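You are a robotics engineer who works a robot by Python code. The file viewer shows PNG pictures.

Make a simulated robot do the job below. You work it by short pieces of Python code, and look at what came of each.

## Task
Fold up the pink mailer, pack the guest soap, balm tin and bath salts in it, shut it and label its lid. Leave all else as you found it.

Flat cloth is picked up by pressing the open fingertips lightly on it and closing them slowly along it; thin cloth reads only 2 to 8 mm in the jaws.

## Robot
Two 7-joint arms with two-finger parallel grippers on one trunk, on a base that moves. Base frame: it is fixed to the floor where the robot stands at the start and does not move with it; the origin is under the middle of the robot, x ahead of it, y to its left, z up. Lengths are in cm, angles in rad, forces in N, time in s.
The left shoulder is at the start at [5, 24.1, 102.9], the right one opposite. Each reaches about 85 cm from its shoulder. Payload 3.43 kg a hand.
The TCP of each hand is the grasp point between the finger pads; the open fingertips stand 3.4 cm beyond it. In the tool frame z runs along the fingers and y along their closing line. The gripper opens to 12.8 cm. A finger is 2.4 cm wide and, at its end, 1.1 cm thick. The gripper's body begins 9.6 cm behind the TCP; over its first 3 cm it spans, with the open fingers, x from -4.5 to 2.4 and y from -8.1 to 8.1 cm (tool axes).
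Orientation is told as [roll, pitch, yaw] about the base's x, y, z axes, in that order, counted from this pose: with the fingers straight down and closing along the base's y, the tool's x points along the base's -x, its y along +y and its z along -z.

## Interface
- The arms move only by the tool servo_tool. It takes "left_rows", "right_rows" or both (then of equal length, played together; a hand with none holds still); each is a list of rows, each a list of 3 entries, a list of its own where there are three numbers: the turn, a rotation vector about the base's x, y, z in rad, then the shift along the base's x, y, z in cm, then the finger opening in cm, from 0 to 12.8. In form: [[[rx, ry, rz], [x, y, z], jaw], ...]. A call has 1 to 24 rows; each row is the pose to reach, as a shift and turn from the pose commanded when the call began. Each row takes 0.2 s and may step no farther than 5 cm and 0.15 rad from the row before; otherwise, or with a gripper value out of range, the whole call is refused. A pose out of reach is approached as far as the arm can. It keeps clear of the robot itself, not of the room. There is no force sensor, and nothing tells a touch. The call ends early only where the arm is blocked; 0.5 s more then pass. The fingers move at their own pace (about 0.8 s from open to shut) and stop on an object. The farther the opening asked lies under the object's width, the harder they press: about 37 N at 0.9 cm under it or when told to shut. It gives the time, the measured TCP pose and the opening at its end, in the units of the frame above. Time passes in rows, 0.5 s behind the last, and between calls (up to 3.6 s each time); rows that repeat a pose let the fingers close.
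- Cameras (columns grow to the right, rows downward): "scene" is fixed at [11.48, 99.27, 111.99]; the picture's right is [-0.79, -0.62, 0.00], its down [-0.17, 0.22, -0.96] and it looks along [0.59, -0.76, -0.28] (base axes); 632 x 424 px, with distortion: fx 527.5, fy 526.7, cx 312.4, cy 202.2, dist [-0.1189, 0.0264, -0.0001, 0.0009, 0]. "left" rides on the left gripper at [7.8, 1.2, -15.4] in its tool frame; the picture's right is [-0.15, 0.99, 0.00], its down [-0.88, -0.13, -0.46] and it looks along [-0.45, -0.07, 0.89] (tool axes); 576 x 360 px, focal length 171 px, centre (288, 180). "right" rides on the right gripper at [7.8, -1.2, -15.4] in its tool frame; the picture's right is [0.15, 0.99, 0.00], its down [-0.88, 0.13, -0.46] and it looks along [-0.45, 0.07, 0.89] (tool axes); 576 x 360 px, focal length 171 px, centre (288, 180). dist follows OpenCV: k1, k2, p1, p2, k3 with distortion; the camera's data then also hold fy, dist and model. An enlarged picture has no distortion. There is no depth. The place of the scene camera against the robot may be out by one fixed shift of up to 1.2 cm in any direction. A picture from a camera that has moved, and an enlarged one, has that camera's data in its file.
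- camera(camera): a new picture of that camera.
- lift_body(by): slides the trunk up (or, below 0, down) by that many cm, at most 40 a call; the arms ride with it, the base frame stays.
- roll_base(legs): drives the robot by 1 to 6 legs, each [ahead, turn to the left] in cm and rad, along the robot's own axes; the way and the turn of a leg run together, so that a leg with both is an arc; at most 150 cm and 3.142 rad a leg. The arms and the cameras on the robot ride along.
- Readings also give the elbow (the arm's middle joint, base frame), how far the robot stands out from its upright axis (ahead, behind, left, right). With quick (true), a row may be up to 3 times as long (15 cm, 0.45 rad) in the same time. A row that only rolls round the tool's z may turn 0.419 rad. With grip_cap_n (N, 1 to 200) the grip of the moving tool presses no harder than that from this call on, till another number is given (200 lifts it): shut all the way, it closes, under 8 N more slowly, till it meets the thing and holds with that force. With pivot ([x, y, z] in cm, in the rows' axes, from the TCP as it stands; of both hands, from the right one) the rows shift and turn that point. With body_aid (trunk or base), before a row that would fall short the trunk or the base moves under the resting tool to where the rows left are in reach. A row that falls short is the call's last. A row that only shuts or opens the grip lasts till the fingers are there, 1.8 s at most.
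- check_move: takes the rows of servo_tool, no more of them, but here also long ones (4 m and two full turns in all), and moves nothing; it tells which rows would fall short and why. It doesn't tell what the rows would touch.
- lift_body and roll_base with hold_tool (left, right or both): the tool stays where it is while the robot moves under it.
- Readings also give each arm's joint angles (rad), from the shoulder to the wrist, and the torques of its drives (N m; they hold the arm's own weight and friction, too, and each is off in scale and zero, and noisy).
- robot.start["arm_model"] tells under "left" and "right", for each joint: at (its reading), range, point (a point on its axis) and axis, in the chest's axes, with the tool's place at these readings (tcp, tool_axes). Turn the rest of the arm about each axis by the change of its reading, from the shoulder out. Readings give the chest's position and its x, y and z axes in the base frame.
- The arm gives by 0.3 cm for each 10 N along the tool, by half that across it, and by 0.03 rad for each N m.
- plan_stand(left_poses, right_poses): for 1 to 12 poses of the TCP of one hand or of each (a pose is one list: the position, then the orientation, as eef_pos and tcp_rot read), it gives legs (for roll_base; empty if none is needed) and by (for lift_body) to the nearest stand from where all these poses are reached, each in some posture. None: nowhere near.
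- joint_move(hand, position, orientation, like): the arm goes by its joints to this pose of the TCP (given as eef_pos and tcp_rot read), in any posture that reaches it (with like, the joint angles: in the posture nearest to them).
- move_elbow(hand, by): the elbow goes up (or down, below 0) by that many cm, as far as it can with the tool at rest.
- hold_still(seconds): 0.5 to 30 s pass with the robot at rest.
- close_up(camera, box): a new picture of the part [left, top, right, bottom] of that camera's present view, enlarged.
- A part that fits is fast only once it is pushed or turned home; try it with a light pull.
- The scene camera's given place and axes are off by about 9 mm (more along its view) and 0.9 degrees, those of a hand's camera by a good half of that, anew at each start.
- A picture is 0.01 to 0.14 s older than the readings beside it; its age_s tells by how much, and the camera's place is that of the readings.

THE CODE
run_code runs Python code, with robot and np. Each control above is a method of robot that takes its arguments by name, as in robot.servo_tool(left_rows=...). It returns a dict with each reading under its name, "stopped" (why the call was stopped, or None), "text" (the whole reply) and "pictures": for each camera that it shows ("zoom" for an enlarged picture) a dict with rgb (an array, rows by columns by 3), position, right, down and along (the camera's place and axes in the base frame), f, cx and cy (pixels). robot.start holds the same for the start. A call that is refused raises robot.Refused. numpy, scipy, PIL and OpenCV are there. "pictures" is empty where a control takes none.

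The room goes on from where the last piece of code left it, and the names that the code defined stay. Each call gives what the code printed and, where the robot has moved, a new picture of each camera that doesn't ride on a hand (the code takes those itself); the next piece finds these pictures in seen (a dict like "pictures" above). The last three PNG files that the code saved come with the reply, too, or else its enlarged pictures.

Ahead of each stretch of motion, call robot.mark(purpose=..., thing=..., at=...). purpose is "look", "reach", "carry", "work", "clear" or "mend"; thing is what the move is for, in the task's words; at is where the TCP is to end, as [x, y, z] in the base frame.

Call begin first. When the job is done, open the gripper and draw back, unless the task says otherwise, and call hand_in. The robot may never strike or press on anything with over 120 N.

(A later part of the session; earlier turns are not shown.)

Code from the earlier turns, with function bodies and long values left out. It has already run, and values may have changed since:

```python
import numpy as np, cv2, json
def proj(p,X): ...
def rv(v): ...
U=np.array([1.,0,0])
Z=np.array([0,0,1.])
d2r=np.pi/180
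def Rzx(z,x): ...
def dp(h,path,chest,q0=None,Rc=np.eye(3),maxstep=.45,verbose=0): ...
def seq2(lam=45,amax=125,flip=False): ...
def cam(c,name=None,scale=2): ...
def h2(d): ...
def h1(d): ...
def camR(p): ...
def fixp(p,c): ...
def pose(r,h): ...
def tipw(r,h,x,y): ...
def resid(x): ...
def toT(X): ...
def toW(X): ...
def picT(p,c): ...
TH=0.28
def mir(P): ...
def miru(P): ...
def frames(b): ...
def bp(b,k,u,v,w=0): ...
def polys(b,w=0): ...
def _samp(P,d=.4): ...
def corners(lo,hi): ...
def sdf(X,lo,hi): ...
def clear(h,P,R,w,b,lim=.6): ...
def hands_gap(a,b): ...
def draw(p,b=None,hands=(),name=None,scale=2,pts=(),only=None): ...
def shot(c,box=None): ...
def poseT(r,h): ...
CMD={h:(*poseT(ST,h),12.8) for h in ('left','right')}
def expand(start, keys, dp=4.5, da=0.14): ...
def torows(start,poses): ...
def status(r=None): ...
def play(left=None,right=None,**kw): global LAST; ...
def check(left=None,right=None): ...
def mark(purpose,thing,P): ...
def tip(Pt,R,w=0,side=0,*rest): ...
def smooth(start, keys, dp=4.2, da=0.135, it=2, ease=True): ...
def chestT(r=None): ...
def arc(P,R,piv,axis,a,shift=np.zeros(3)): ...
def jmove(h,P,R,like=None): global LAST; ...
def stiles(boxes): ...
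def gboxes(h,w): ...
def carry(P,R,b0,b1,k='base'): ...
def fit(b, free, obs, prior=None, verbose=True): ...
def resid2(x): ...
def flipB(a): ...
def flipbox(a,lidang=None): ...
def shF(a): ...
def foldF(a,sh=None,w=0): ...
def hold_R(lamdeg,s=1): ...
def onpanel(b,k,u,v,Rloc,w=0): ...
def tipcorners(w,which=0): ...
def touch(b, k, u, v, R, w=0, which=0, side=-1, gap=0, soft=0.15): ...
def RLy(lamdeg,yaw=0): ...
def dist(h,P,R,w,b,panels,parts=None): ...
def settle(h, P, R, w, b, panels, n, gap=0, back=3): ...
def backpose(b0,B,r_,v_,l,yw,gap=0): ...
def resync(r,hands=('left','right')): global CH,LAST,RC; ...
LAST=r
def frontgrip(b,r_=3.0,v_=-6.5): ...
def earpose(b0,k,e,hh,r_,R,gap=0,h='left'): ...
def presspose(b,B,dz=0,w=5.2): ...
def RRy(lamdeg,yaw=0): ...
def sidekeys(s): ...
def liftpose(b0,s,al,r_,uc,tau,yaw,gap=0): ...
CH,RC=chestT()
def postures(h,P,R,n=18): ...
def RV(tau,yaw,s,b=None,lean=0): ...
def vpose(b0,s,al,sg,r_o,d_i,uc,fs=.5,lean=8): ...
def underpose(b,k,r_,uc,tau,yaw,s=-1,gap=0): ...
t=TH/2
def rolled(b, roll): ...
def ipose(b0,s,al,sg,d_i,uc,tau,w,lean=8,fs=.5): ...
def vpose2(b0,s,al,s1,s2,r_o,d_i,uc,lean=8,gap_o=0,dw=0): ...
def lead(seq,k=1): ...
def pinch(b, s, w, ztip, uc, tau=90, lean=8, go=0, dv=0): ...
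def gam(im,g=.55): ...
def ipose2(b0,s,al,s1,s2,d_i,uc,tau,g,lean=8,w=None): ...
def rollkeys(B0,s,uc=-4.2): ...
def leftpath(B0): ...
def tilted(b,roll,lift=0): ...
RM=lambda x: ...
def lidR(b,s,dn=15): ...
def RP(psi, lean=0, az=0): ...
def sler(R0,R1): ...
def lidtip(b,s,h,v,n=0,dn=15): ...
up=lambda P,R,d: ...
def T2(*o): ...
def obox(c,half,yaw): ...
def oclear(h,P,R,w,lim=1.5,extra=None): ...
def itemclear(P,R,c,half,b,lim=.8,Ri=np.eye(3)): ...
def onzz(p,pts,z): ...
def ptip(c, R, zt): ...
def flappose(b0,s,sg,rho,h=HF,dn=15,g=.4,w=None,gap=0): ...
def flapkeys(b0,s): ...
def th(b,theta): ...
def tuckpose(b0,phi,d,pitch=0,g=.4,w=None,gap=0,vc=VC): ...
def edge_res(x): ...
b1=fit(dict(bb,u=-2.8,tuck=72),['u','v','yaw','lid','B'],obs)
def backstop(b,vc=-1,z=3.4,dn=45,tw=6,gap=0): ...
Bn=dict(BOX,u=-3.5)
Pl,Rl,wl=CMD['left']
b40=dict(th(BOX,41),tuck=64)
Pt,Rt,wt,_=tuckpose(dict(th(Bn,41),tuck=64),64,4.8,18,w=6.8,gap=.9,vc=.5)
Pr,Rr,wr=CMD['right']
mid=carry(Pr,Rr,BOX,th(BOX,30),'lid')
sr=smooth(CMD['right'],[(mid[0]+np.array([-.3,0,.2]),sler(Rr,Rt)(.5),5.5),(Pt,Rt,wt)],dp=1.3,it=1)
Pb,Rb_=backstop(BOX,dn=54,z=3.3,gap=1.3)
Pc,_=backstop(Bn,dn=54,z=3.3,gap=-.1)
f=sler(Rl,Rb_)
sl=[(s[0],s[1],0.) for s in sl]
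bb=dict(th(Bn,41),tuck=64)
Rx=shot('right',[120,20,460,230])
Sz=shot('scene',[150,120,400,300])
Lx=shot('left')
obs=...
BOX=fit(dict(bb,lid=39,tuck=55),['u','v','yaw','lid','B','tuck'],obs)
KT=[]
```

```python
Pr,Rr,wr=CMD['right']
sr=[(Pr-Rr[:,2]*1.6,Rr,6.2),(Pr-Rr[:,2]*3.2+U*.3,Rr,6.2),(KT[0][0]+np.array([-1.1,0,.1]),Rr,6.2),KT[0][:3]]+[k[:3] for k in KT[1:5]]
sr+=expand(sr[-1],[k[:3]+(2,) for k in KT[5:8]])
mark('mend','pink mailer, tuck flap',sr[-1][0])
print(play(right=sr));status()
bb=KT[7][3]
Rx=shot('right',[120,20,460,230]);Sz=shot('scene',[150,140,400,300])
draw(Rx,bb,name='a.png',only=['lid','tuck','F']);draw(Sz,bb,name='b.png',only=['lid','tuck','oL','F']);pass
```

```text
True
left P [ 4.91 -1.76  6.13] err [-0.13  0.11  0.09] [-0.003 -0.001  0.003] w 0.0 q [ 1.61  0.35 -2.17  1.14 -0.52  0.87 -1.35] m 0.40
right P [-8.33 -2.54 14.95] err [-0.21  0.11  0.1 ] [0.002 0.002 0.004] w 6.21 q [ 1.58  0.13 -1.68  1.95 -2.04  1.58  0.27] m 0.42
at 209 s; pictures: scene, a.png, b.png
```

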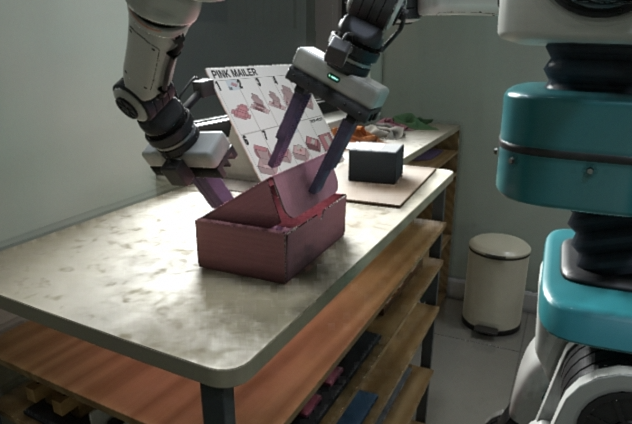

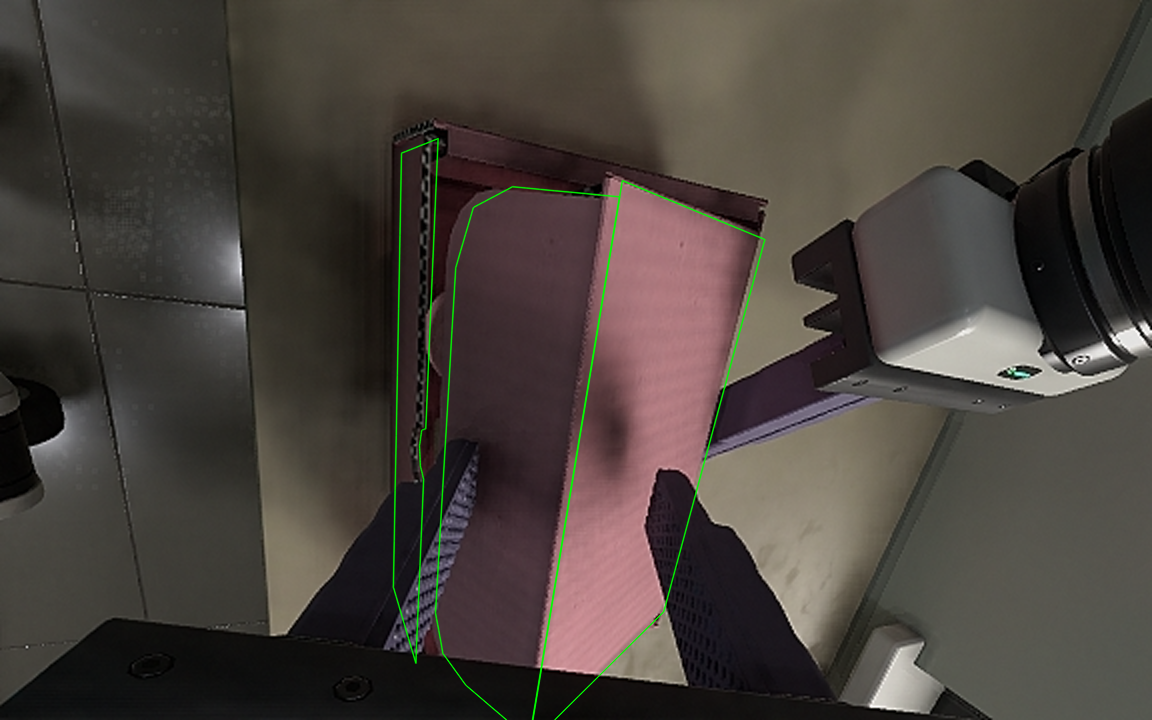

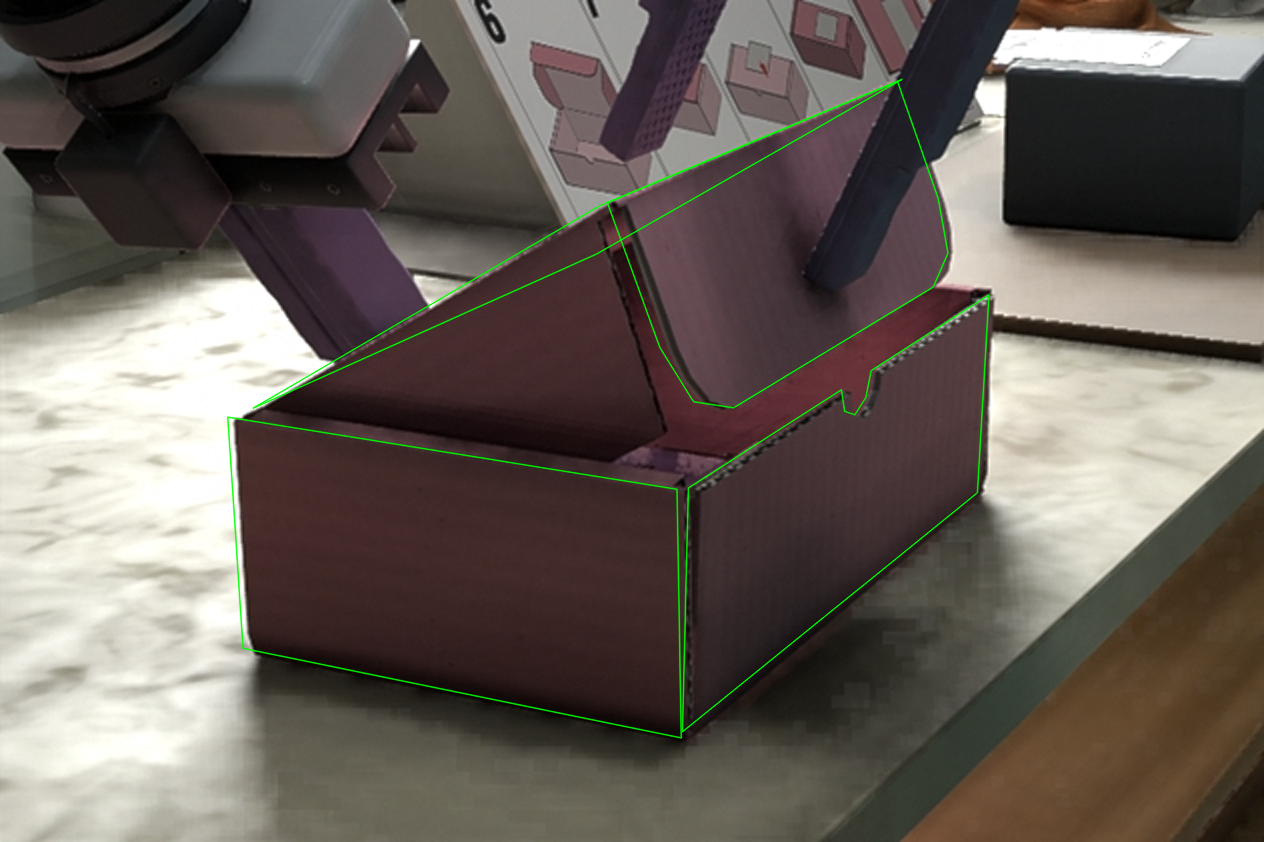

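```python
K2=[tuckpose(th(BOX,T_),p,d,pi,w=w,g=g,vc=.5) for T_,p,d,pi,w,g in [(30,105,4,27,6.2,0),(27.5,107,3.95,28,5.8,0),(24.5,107,3.95,28,5.4,0),(22,106,3.9,28,None,.05)]]
for k in K2:print(k[0].round(2),round(k[2],2),clear('right',*k[:3],k[3],1.2))
sr=[k[:3] for k in K2]
mark('work','pink mailer, tuck flap',sr[-1][0])
print(play(right=sr));status()
bb=dict(K2[-1][3],u=BOX['u']-.2)
Rx=shot('right',[120,20,460,230]);Sz=shot('scene',[150,140,400,300])
draw(Rx,bb,name='a.png',only=['lid','F']);draw(Sz,bb,name='b.png',only=['lid','oL']);pass
```

```text
[-7.96 -2.65 14.4 ] 6.2 {'f+:lid': 1.19, 'f-:tuck': 0.0}
[-8.18 -2.65 13.78] 5.8 {'f+:lid': 0.84, 'f-:tuck': 0.02}
[-8.47 -2.66 13.01] 5.4 {'f-:F': 1.13, 'f+:lid': 0.35, 'f-:tuck': 0.02}
[-8.69 -2.67 12.45] 5.17 {'f-:F': 0.61, 'f+:lid': 0.05, 'f-:tuck': 0.04}
True
left P [ 4.92 -1.77  6.13] err [-0.12  0.11  0.09] [-0.003 -0.002  0.006] w 0.0 q [ 1.61  0.35 -2.17  1.14 -0.52  0.87 -1.35] m 0.40
right P [-8.71 -2.6  12.53] err [-0.02  0.06  0.08] [ 0.001  0.005 -0.003] w 5.17 q [ 1.55  0.11 -1.74  1.97 -2.12  1.57  0.33] m 0.44
at 210 s; pictures: scene, a.png, b.png
```

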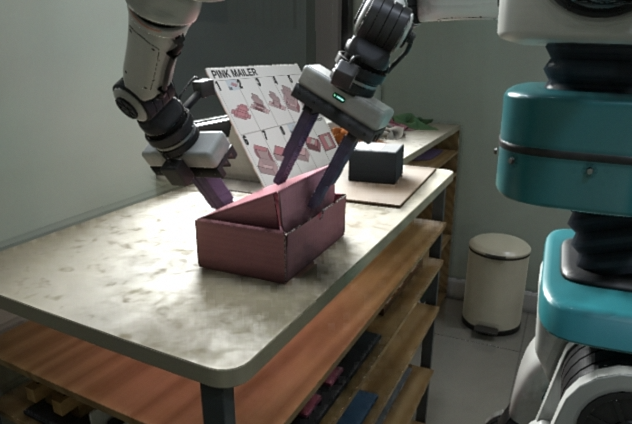

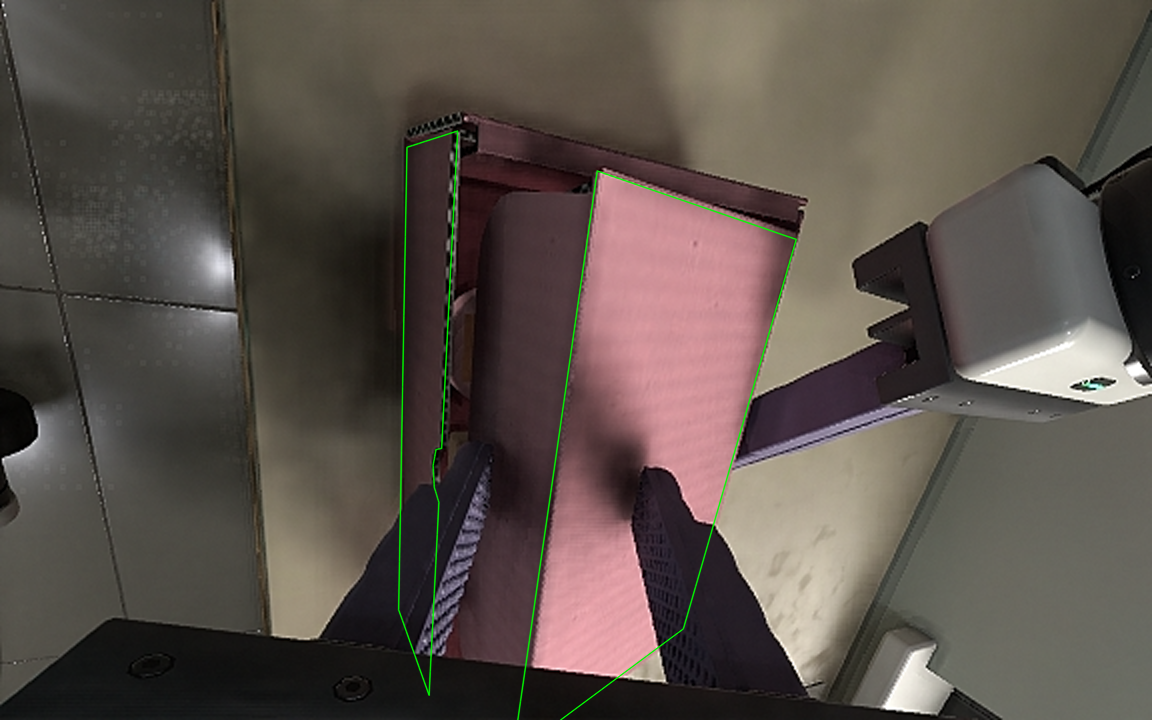

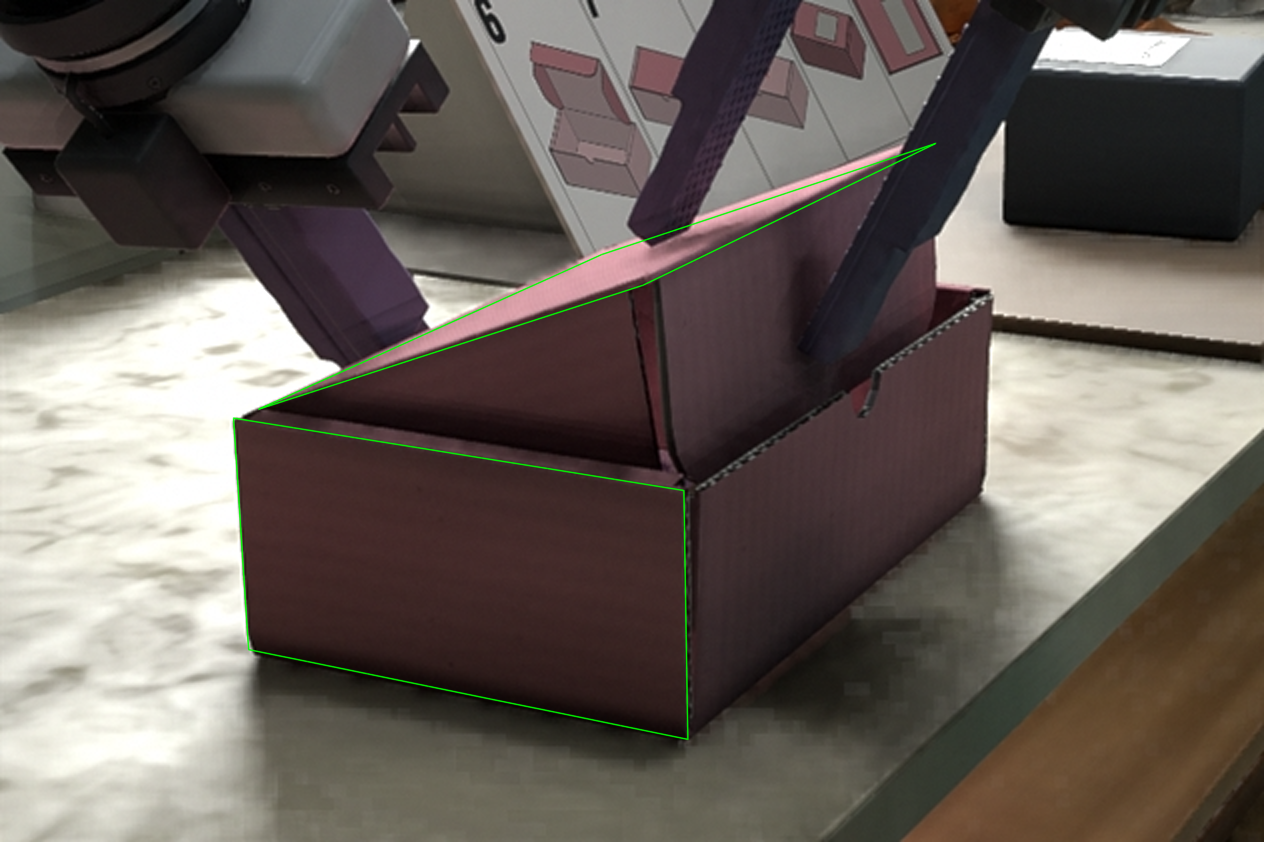

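```python
BOX=dict(bb)
P,R=poseT(LAST,'right');Rl_,tl=frames(BOX)['lid'];O=(P+3.4*R[:,2]+R[:,1]*5.17/2-tl)@Rl_;print('O in lid',O.round(2))
def opose(b0,T_,pitch,w,h,vc=.5,gap=0):
    b=th(b0,T_);R=RP(90+b0['yaw'],pitch,b0['yaw'])
    return bp(b,'lid',13.85+h,vc,-TH/2-gap)-3.4*R[:,2]-R[:,1]*w/2,R,w,b
hO=O[0]-13.85
K3=[opose(BOX,T_,p,w,hO) for T_,p,w in [(21.5,22,5.7),(20.5,15,6.4),(18,10,7),(14,7,7.3),(9.5,5,7.3),(5,5,7.3),(1.5,5,7.3),(-1,5,7.3),(-2.6,5,7.3)]]
for k in K3:print(k[0].round(2),{a:v for a,v in clear('right',*k[:3],k[3],1.2).items() if 'tuck' not in a},hands_gap(CMD['left'],k[:3]))
sr=lead([k[:3] for k in K3]);check(right=sr)
```

```text
O in lid [22.91  0.55 -0.31]
[-8.85 -2.66 12.57] {'f-:F': 0.84, 'f+:lid': 0.06} 5.2
[-8.97 -2.67 12.8 ] {'f+:lid': 0.06} 4.8
[-9.17 -2.67 12.71] {'f+:lid': 0.06} 4.7
[-9.35 -2.67 12.3 ] {'f+:lid': 0.06} 4.7
[-9.4  -2.68 11.74] {'f+:lid': 0.06} 4.7
[-9.51 -2.68 11.04] {'f+:lid': 0.04} 4.8
[-9.54 -2.68 10.49] {'f+:lid': 0.03} 4.9
[-9.55 -2.68 10.09] {'f+:lid': 0.02} 4.9
[-9.55 -2.68  9.84] {'f+:lid': 0.01} 4.8
right 9 rows: every row is in reach
at 210 s; pictures: scene
```

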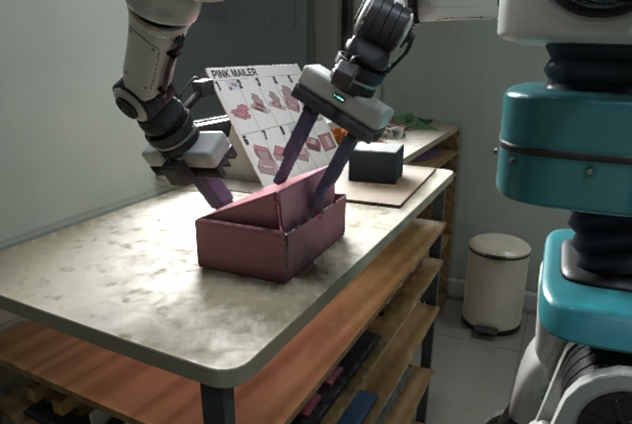

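```python
mark('work','pink mailer, lid',sr[-1][0])
print(play(right=sr));status()
bb=dict(th(BOX,0),tuck=87)
Rx=shot('right',[120,0,460,230]);Sz=shot('scene',[170,170,380,300])
draw(Rx,None,name='a.png');draw(Sz,bb,name='b.png',only=['lid']);pass
```

```text
True
left P [ 4.78 -1.75  6.18] err [-0.26  0.13  0.14] [-0.002 -0.003  0.004] w 0.0 q [ 1.61  0.36 -2.17  1.14 -0.52  0.86 -1.35] m 0.40
right P [-9.66 -2.58 10.43] err [-0.11  0.1   0.59] [ 0.003 -0.017 -0.003] w 7.29 q [ 1.47  0.14 -1.63  1.74 -1.79  1.52  0.04] m 0.49
at 212 s; pictures: scene, a.png, b.png
```

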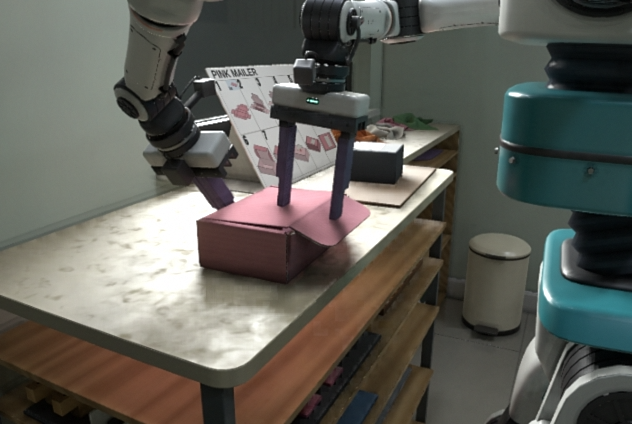

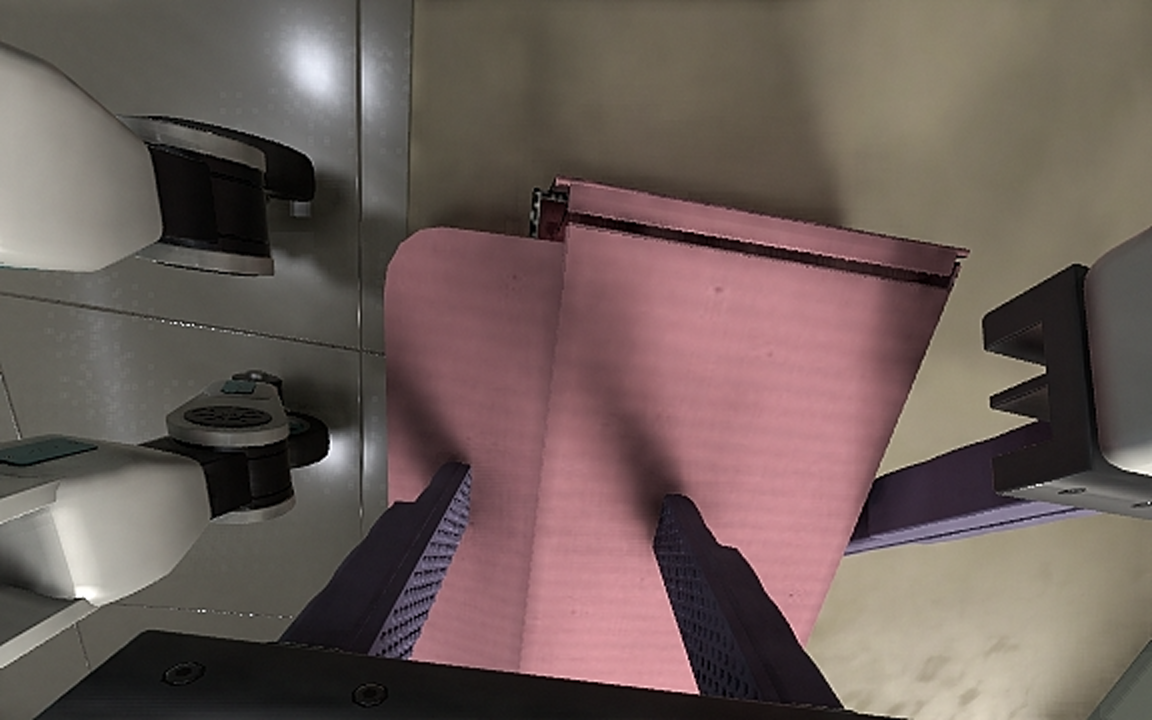

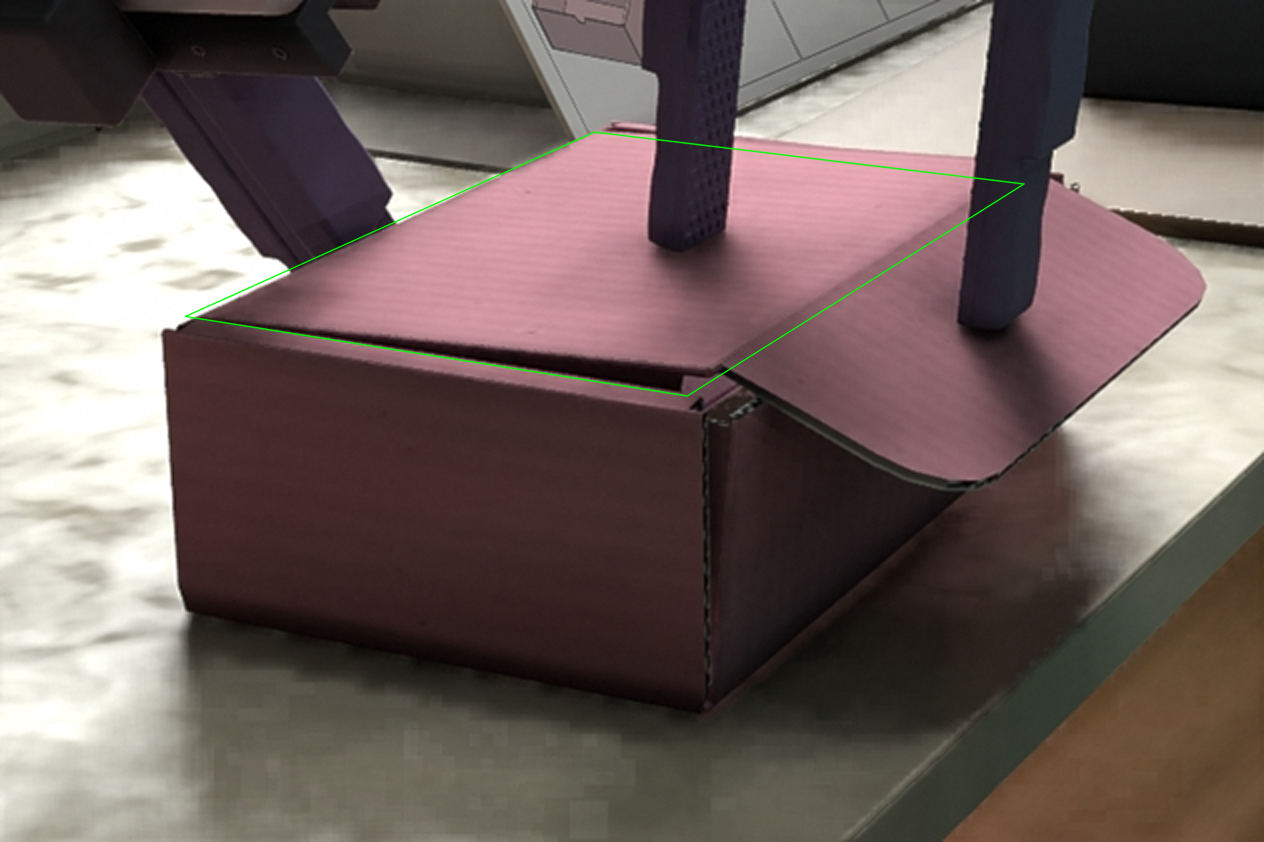

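```python
status()
```

```text
left P [ 4.78 -1.75  6.18] err [-0.26  0.13  0.14] [-0.002 -0.003  0.004] w 0.0 q [ 1.61  0.36 -2.17  1.14 -0.52  0.86 -1.35] m 0.40
right P [-9.66 -2.58 10.43] err [-0.11  0.1   0.59] [ 0.003 -0.017 -0.003] w 7.29 q [ 1.47  0.14 -1.63  1.74 -1.79  1.52  0.04] m 0.49
at 212 s; pictures: none, as the robot has not moved
```

```python
ps=shot('scene');pr=shot('right');pl=shot('left')
uv=proj(ps,np.array([[-4,-3,6.]]))[0];print(uv)
pz=shot('scene',[int(uv[0]-80),int(uv[1]-65),int(uv[0]+80),int(uv[1]+45)])
draw(pz,None,name='a.png',scale=2);draw(pr,None,name='b.png',scale=2);draw(pl,None,name='c.png',scale=2)
print(ps['position'],ps['along'])
```

```text
[278.77978097 213.29250076]
[-42.45983015  63.11757727  29.66059922] [ 0.42686182 -0.86118587 -0.27594906]
at 212 s; pictures: a.png, b.png, c.png
```

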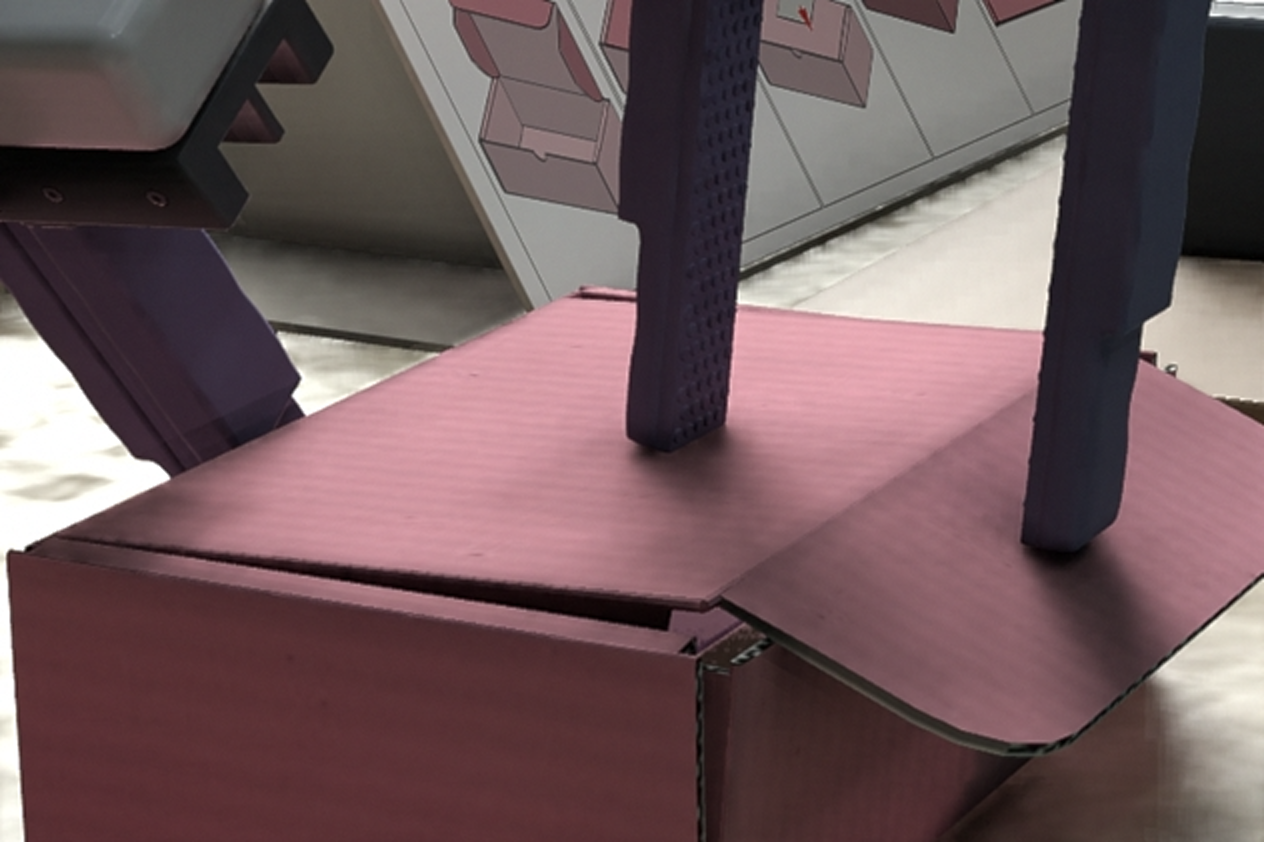

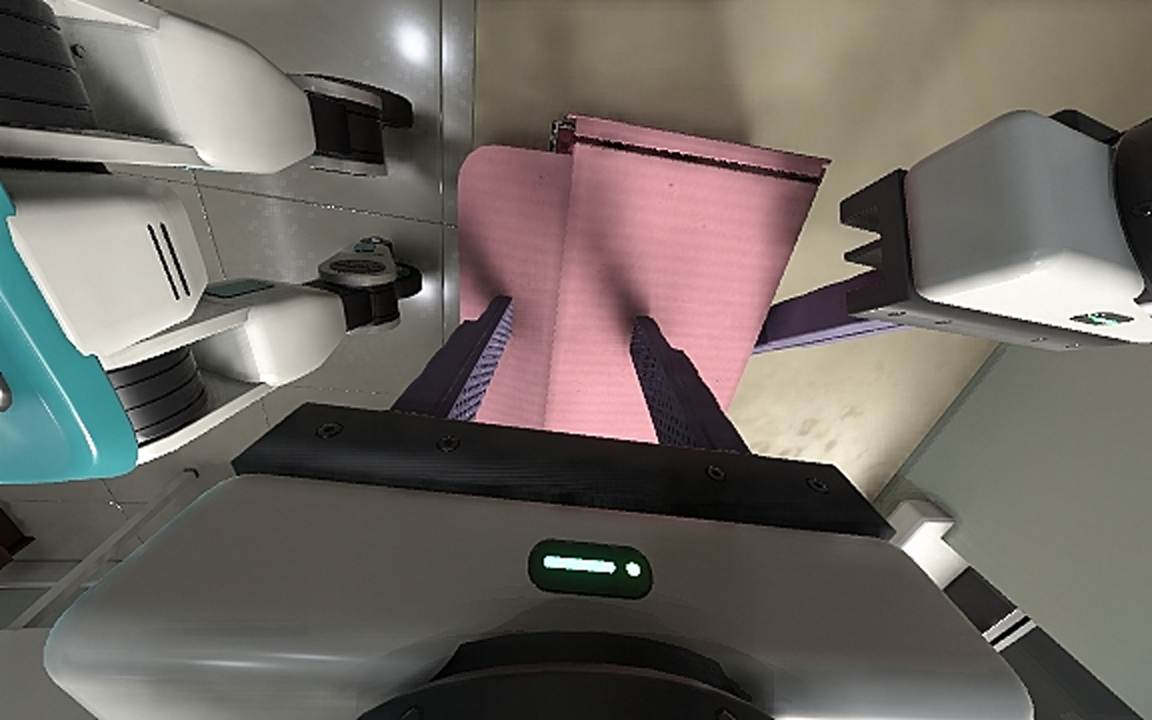

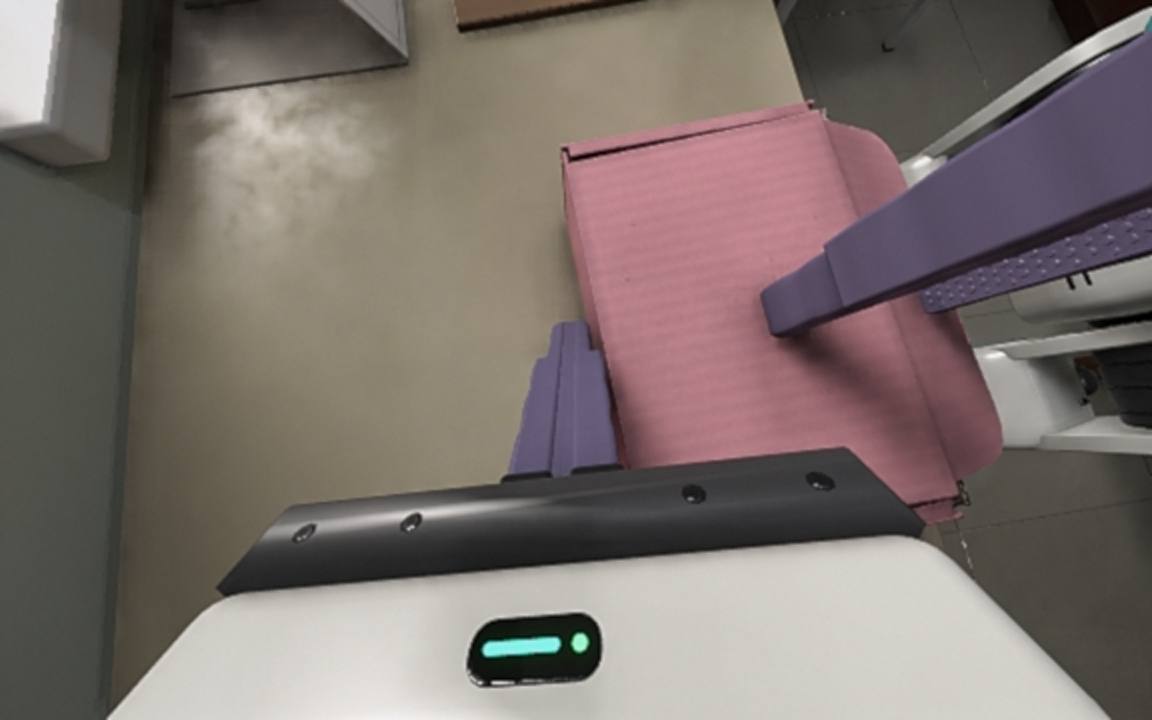

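```python
b0=dict(th(BOX,2.5),tuck=25)
obs=[(pz,2,[('lid',27.3,9.7,0,708,603),('oL',7.1,17.75,-t,8,551),('oL',-7.1,17.75,-t,698,656),('tuck',33.0,8.7,0,1035,750)]),
     (pr,2,[('lid',27.3,9.7,-t,573,141),('oL',7.1,17.75,-t,831,160),('oL',-7.1,17.75,-t,569,115),('tuck',33.0,8.7,-t,472,150)]),
     (pl,2,[('lid',27.3,-9.7,-t,822,111),('oR',7.1,-17.75,-t,562,147),('oR',-7.1,-17.75,-t,810,101)])]
b1=fit(b0,['u','v','yaw','lid','tuck'],obs)
print('theta',180-b1['B']-b1['lid'])
H=[('right',*poseT(LAST,'right'),7.3)]
only=['lid','tuck','F','oL','oR','B']
draw(pz,b1,H,name='a.png',only=only);draw(pr,b1,H,name='b.png',only=only);draw(pl,b1,H,name='c.png',only=only)
```

```text
{'u': -3.75, 'v': -2.91, 'yaw': 2.52, 'lid': 88.61, 'tuck': 24.21} rms cm 0.196 max 0.57
theta 2.325497114337651
at 212 s; pictures: a.png, b.png, c.png
```

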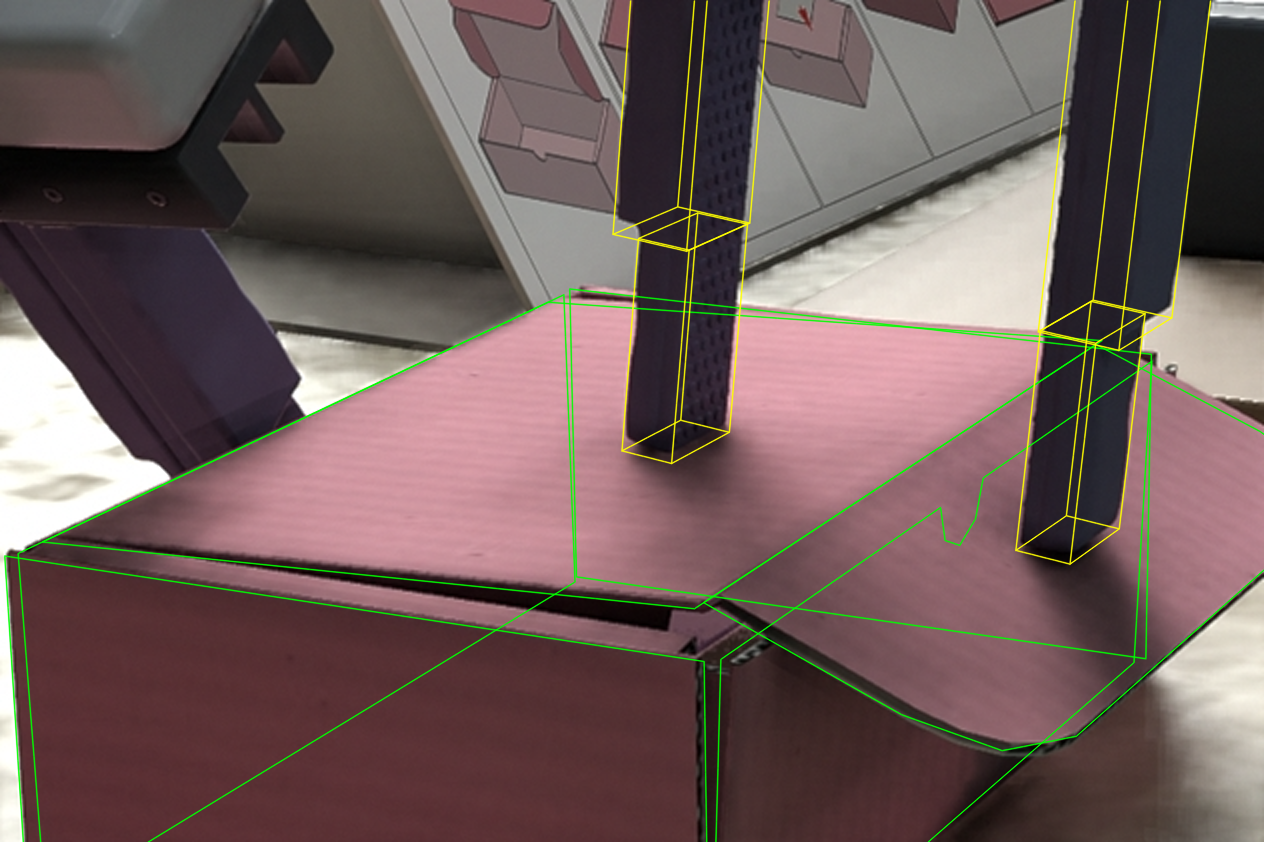

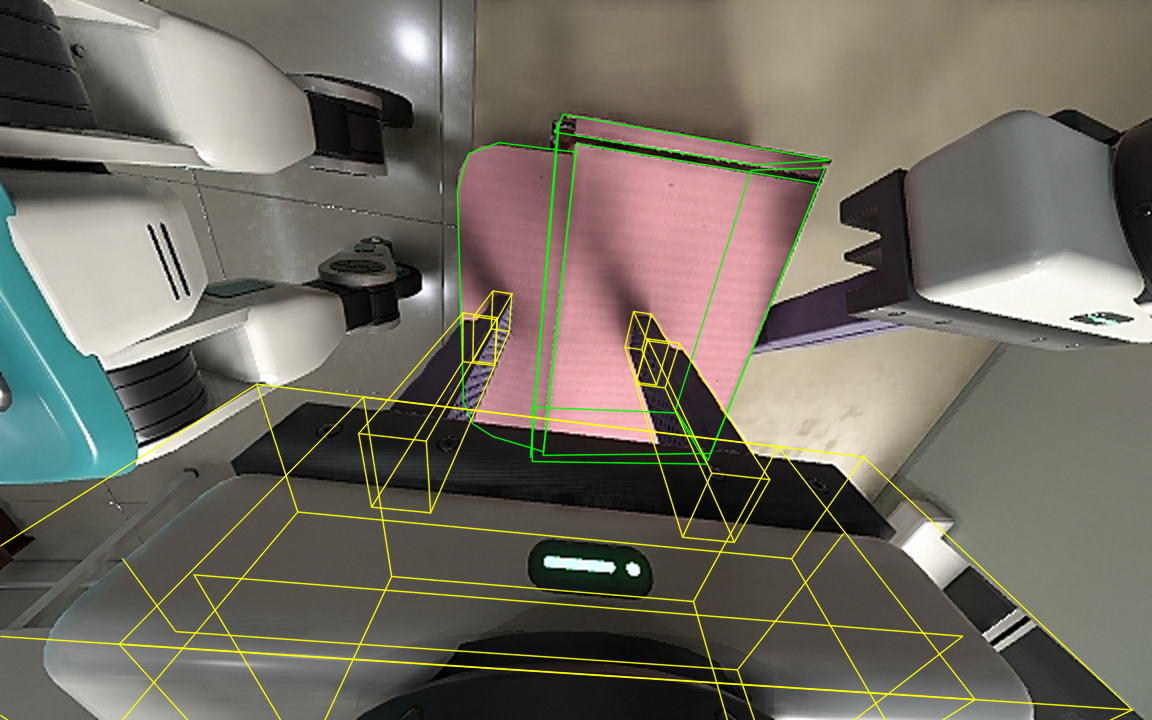

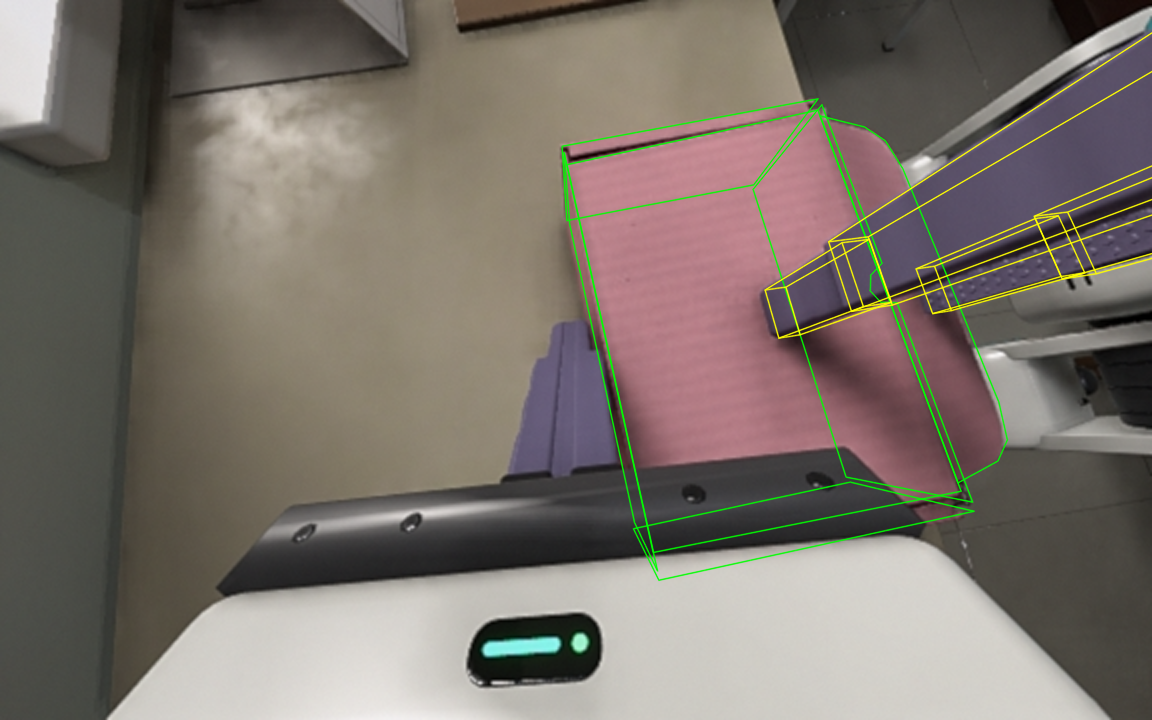

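```python
BOX=dict(b1,yaw=2.2)
def boxP(b,u,v,z): return rv(Z*b['yaw']*d2r)@np.array([u,v,z])+np.array([b['u'],b['v'],0])
def inbox(b,P): return rv(Z*b['yaw']*d2r).T@(np.array(P)-np.array([b['u'],b['v'],0]))
def ipose(b,u,z,pitch,w,vc=.5):
    R=RP(90+b['yaw'],pitch,b['yaw']);return boxP(b,u,vc,z)-3.4*R[:,2]+R[:,1]*w/2,R,w
def tips(b,P,R,w): return inbox(b,P+3.4*R[:,2]-R[:,1]*w/2).round(2),inbox(b,P+3.4*R[:,2]+R[:,1]*w/2).round(2)
print(tips(BOX,*CMD['right']))
K=[ipose(BOX,-9.3,10,5,7.3),ipose(BOX,-8.3,15,8,7.0),ipose(BOX,-7.3,17.6,12,6.6)]
S=smooth(CMD['right'],K,dp=3.2)
print(len(S),[round(hands_gap(CMD['left'],s),1) for s in S])
check(right=S)
mark('mend','pink mailer: let the lid rise to tuck it again',S[-1][0])
play(right=S);status()
pr=shot('right');pl=shot('left');pz=shot('scene',[int(uv[0]-100),int(uv[1]-90),int(uv[0]+100),int(uv[1]+45)])
b0=dict(th(BOX,45),tuck=50);H=[('right',*poseT(LAST,'right'),6.6)]
draw(pz,b0,H,name='a.png',only=only);draw(pr,b0,H,name='b.png',only=only);draw(pl,b0,H,name='c.png',only=only)
```

```text
(array([-9.12,  0.51,  6.13]), array([-1.85,  0.38,  6.77]))
5 [4.8, 4.6, 4.5, 4.7, 5.3]
right 5 rows: every row is in reach
left P [ 4.86 -1.78  6.13] err [-0.19  0.09  0.09] [-0.002 -0.001  0.004] w 0.0 q [ 1.61  0.36 -2.17  1.14 -0.52  0.86 -1.35] m 0.40
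right P [-8.43 -2.64 21.7 ] err [ 0.11 -0.04  0.09] [ 0.002 -0.001 -0.005] w 6.6 q [ 1.66  0.15 -1.48  1.79 -1.67  1.66  0.04] m 0.35
at 214 s; pictures: scene, a.png, b.png, c.png
```

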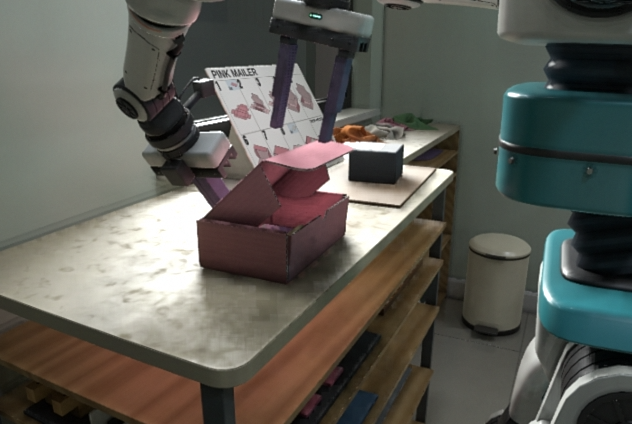

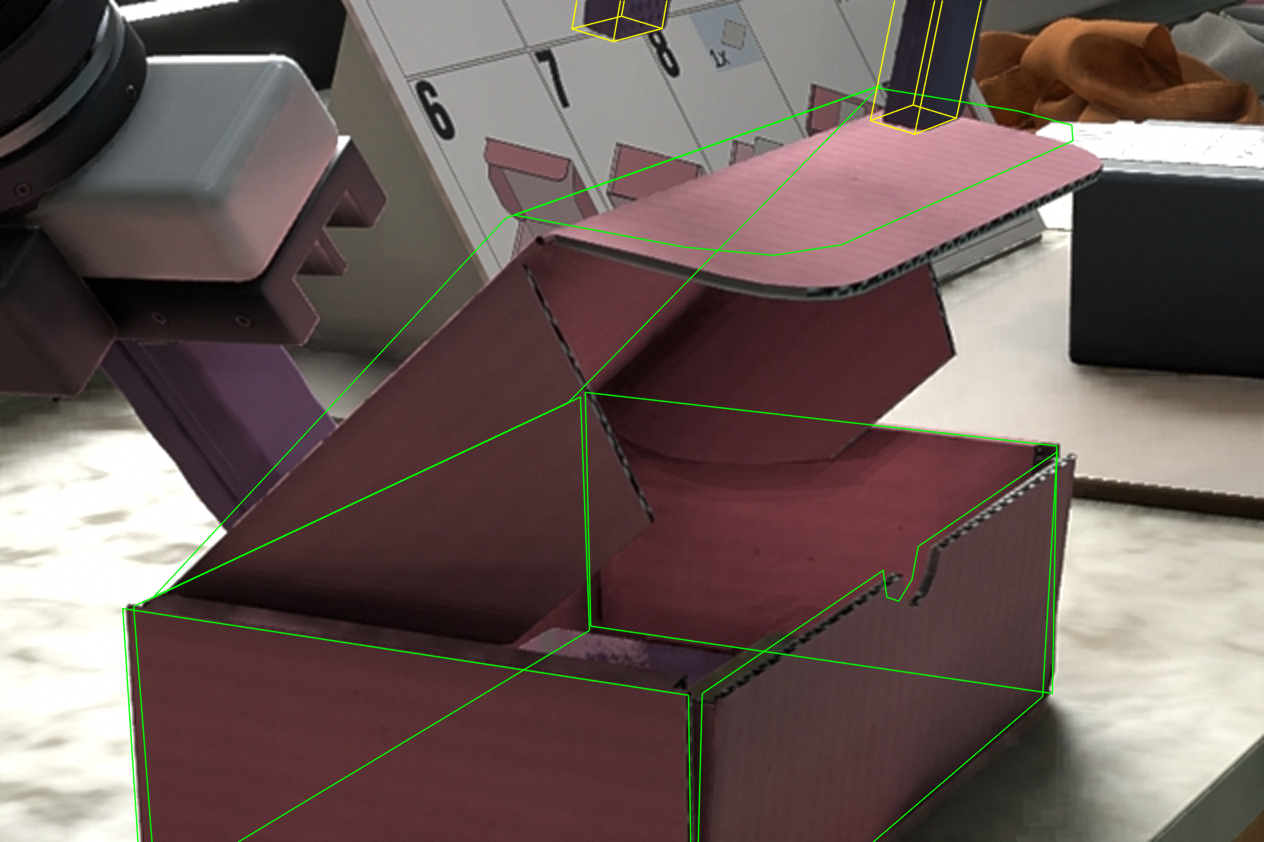

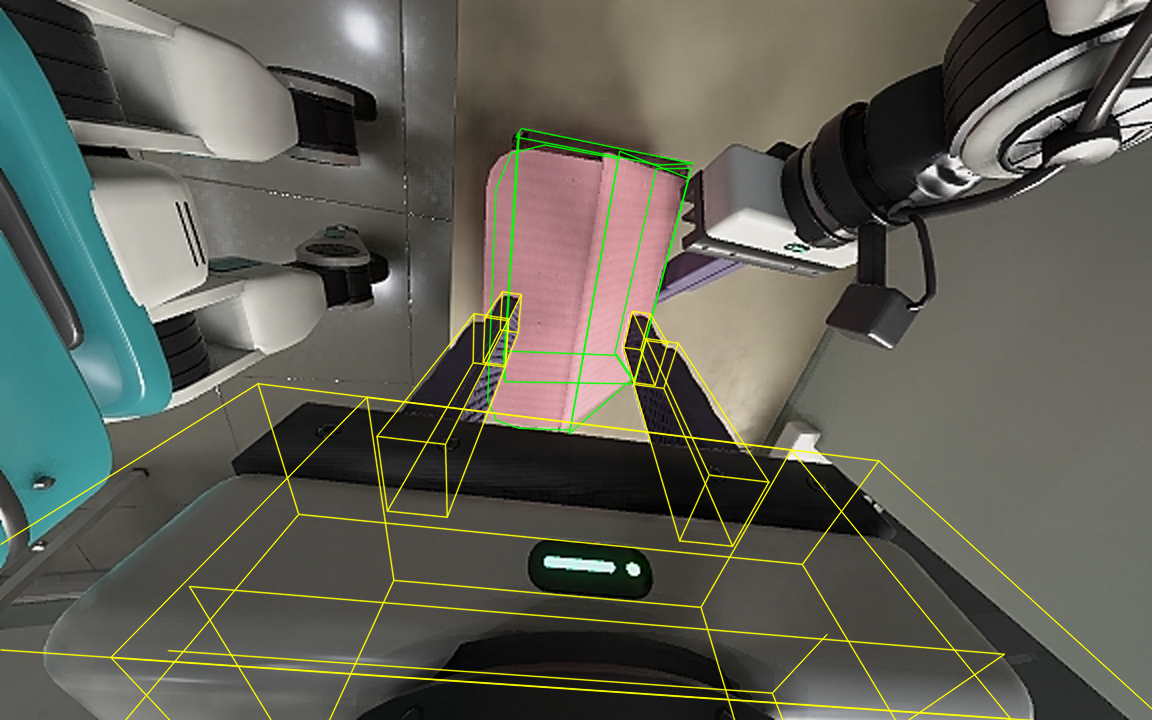

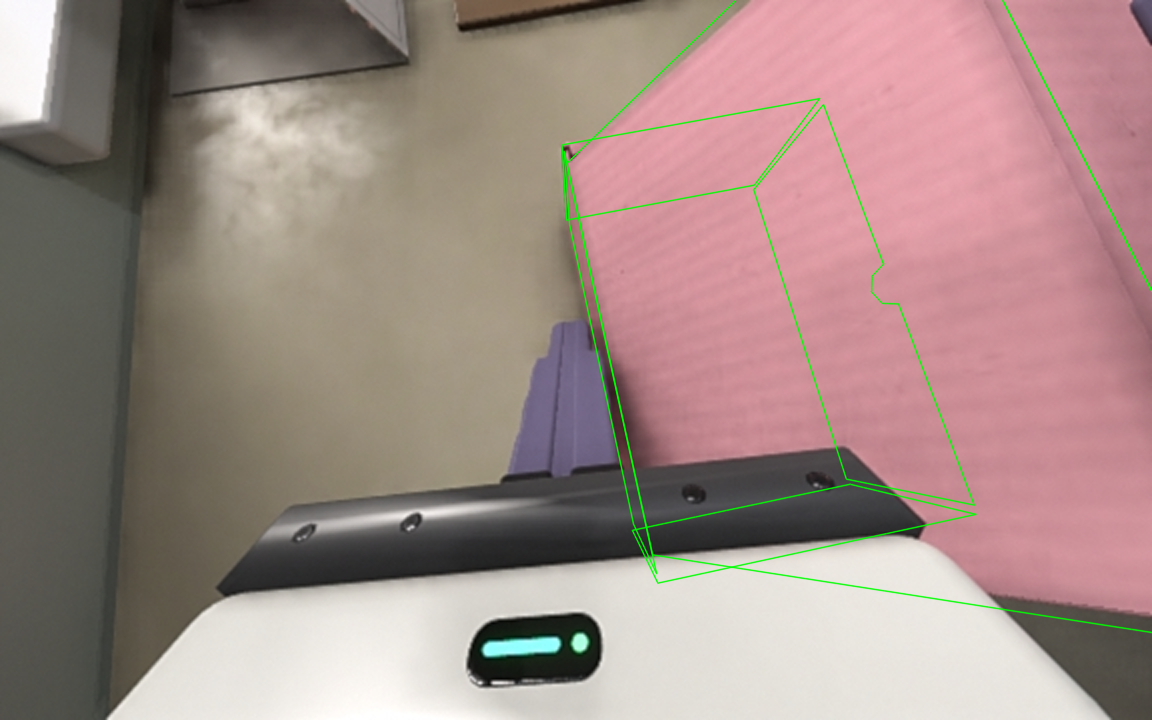

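```python
obs=[(pz,2,[('lid',27.3,9.7,0,543,238),('oL',7.1,17.75,-t,128,606),('oL',-7.1,17.75,-t,690,693),('tuck',33.0,8.7,0,812,293),('tuck',33.7,6.9,0,872,284),('tuck',33.7,-6.9,0,1098,172),('F',-13.85,10.45,0,718,697),('F',-13.85,1.05,0,897,577),('F',-13.85,-1.05,0,938,549),('F',-13.85,-10.45,0,1073,456)]),
     (pr,2,[('lid',27.3,9.7,-t,604,156),('oL',7.1,17.75,-t,692,163),('oL',-7.1,17.75,-t,521,130)]),
     (pl,2,[('oR',7.1,-17.75,-t,562,147)])]
b1=fit(dict(th(BOX,41),tuck=49),['u','v','yaw','lid','tuck','F'],obs)
print('theta',180-b1['B']-b1['lid'])
draw(pz,b1,H,name='a.png',only=only);draw(pr,b1,H,name='b.png',only=only)
print(inbox(b1,bp(b1,'F',-13.85,3)),inbox(b1,bp(b1,'lid',13.85,0)),inbox(b1,bp(b1,'lid',27.3,0)))
```

```text
{'u': -3.8, 'v': -3.1, 'yaw': 2.34, 'lid': 49.66, 'tuck': 47.69, 'F': 84.94} rms cm 0.103 max 0.41
theta 41.27102875108466
[-7.55865708  3.          7.0131024 ] [ 7.06269344e+00 -3.15029231e-16  7.03907966e+00] [-3.04629647e+00 -2.73641156e-16  1.59109917e+01]
at 214 s; pictures: a.png, b.png
```

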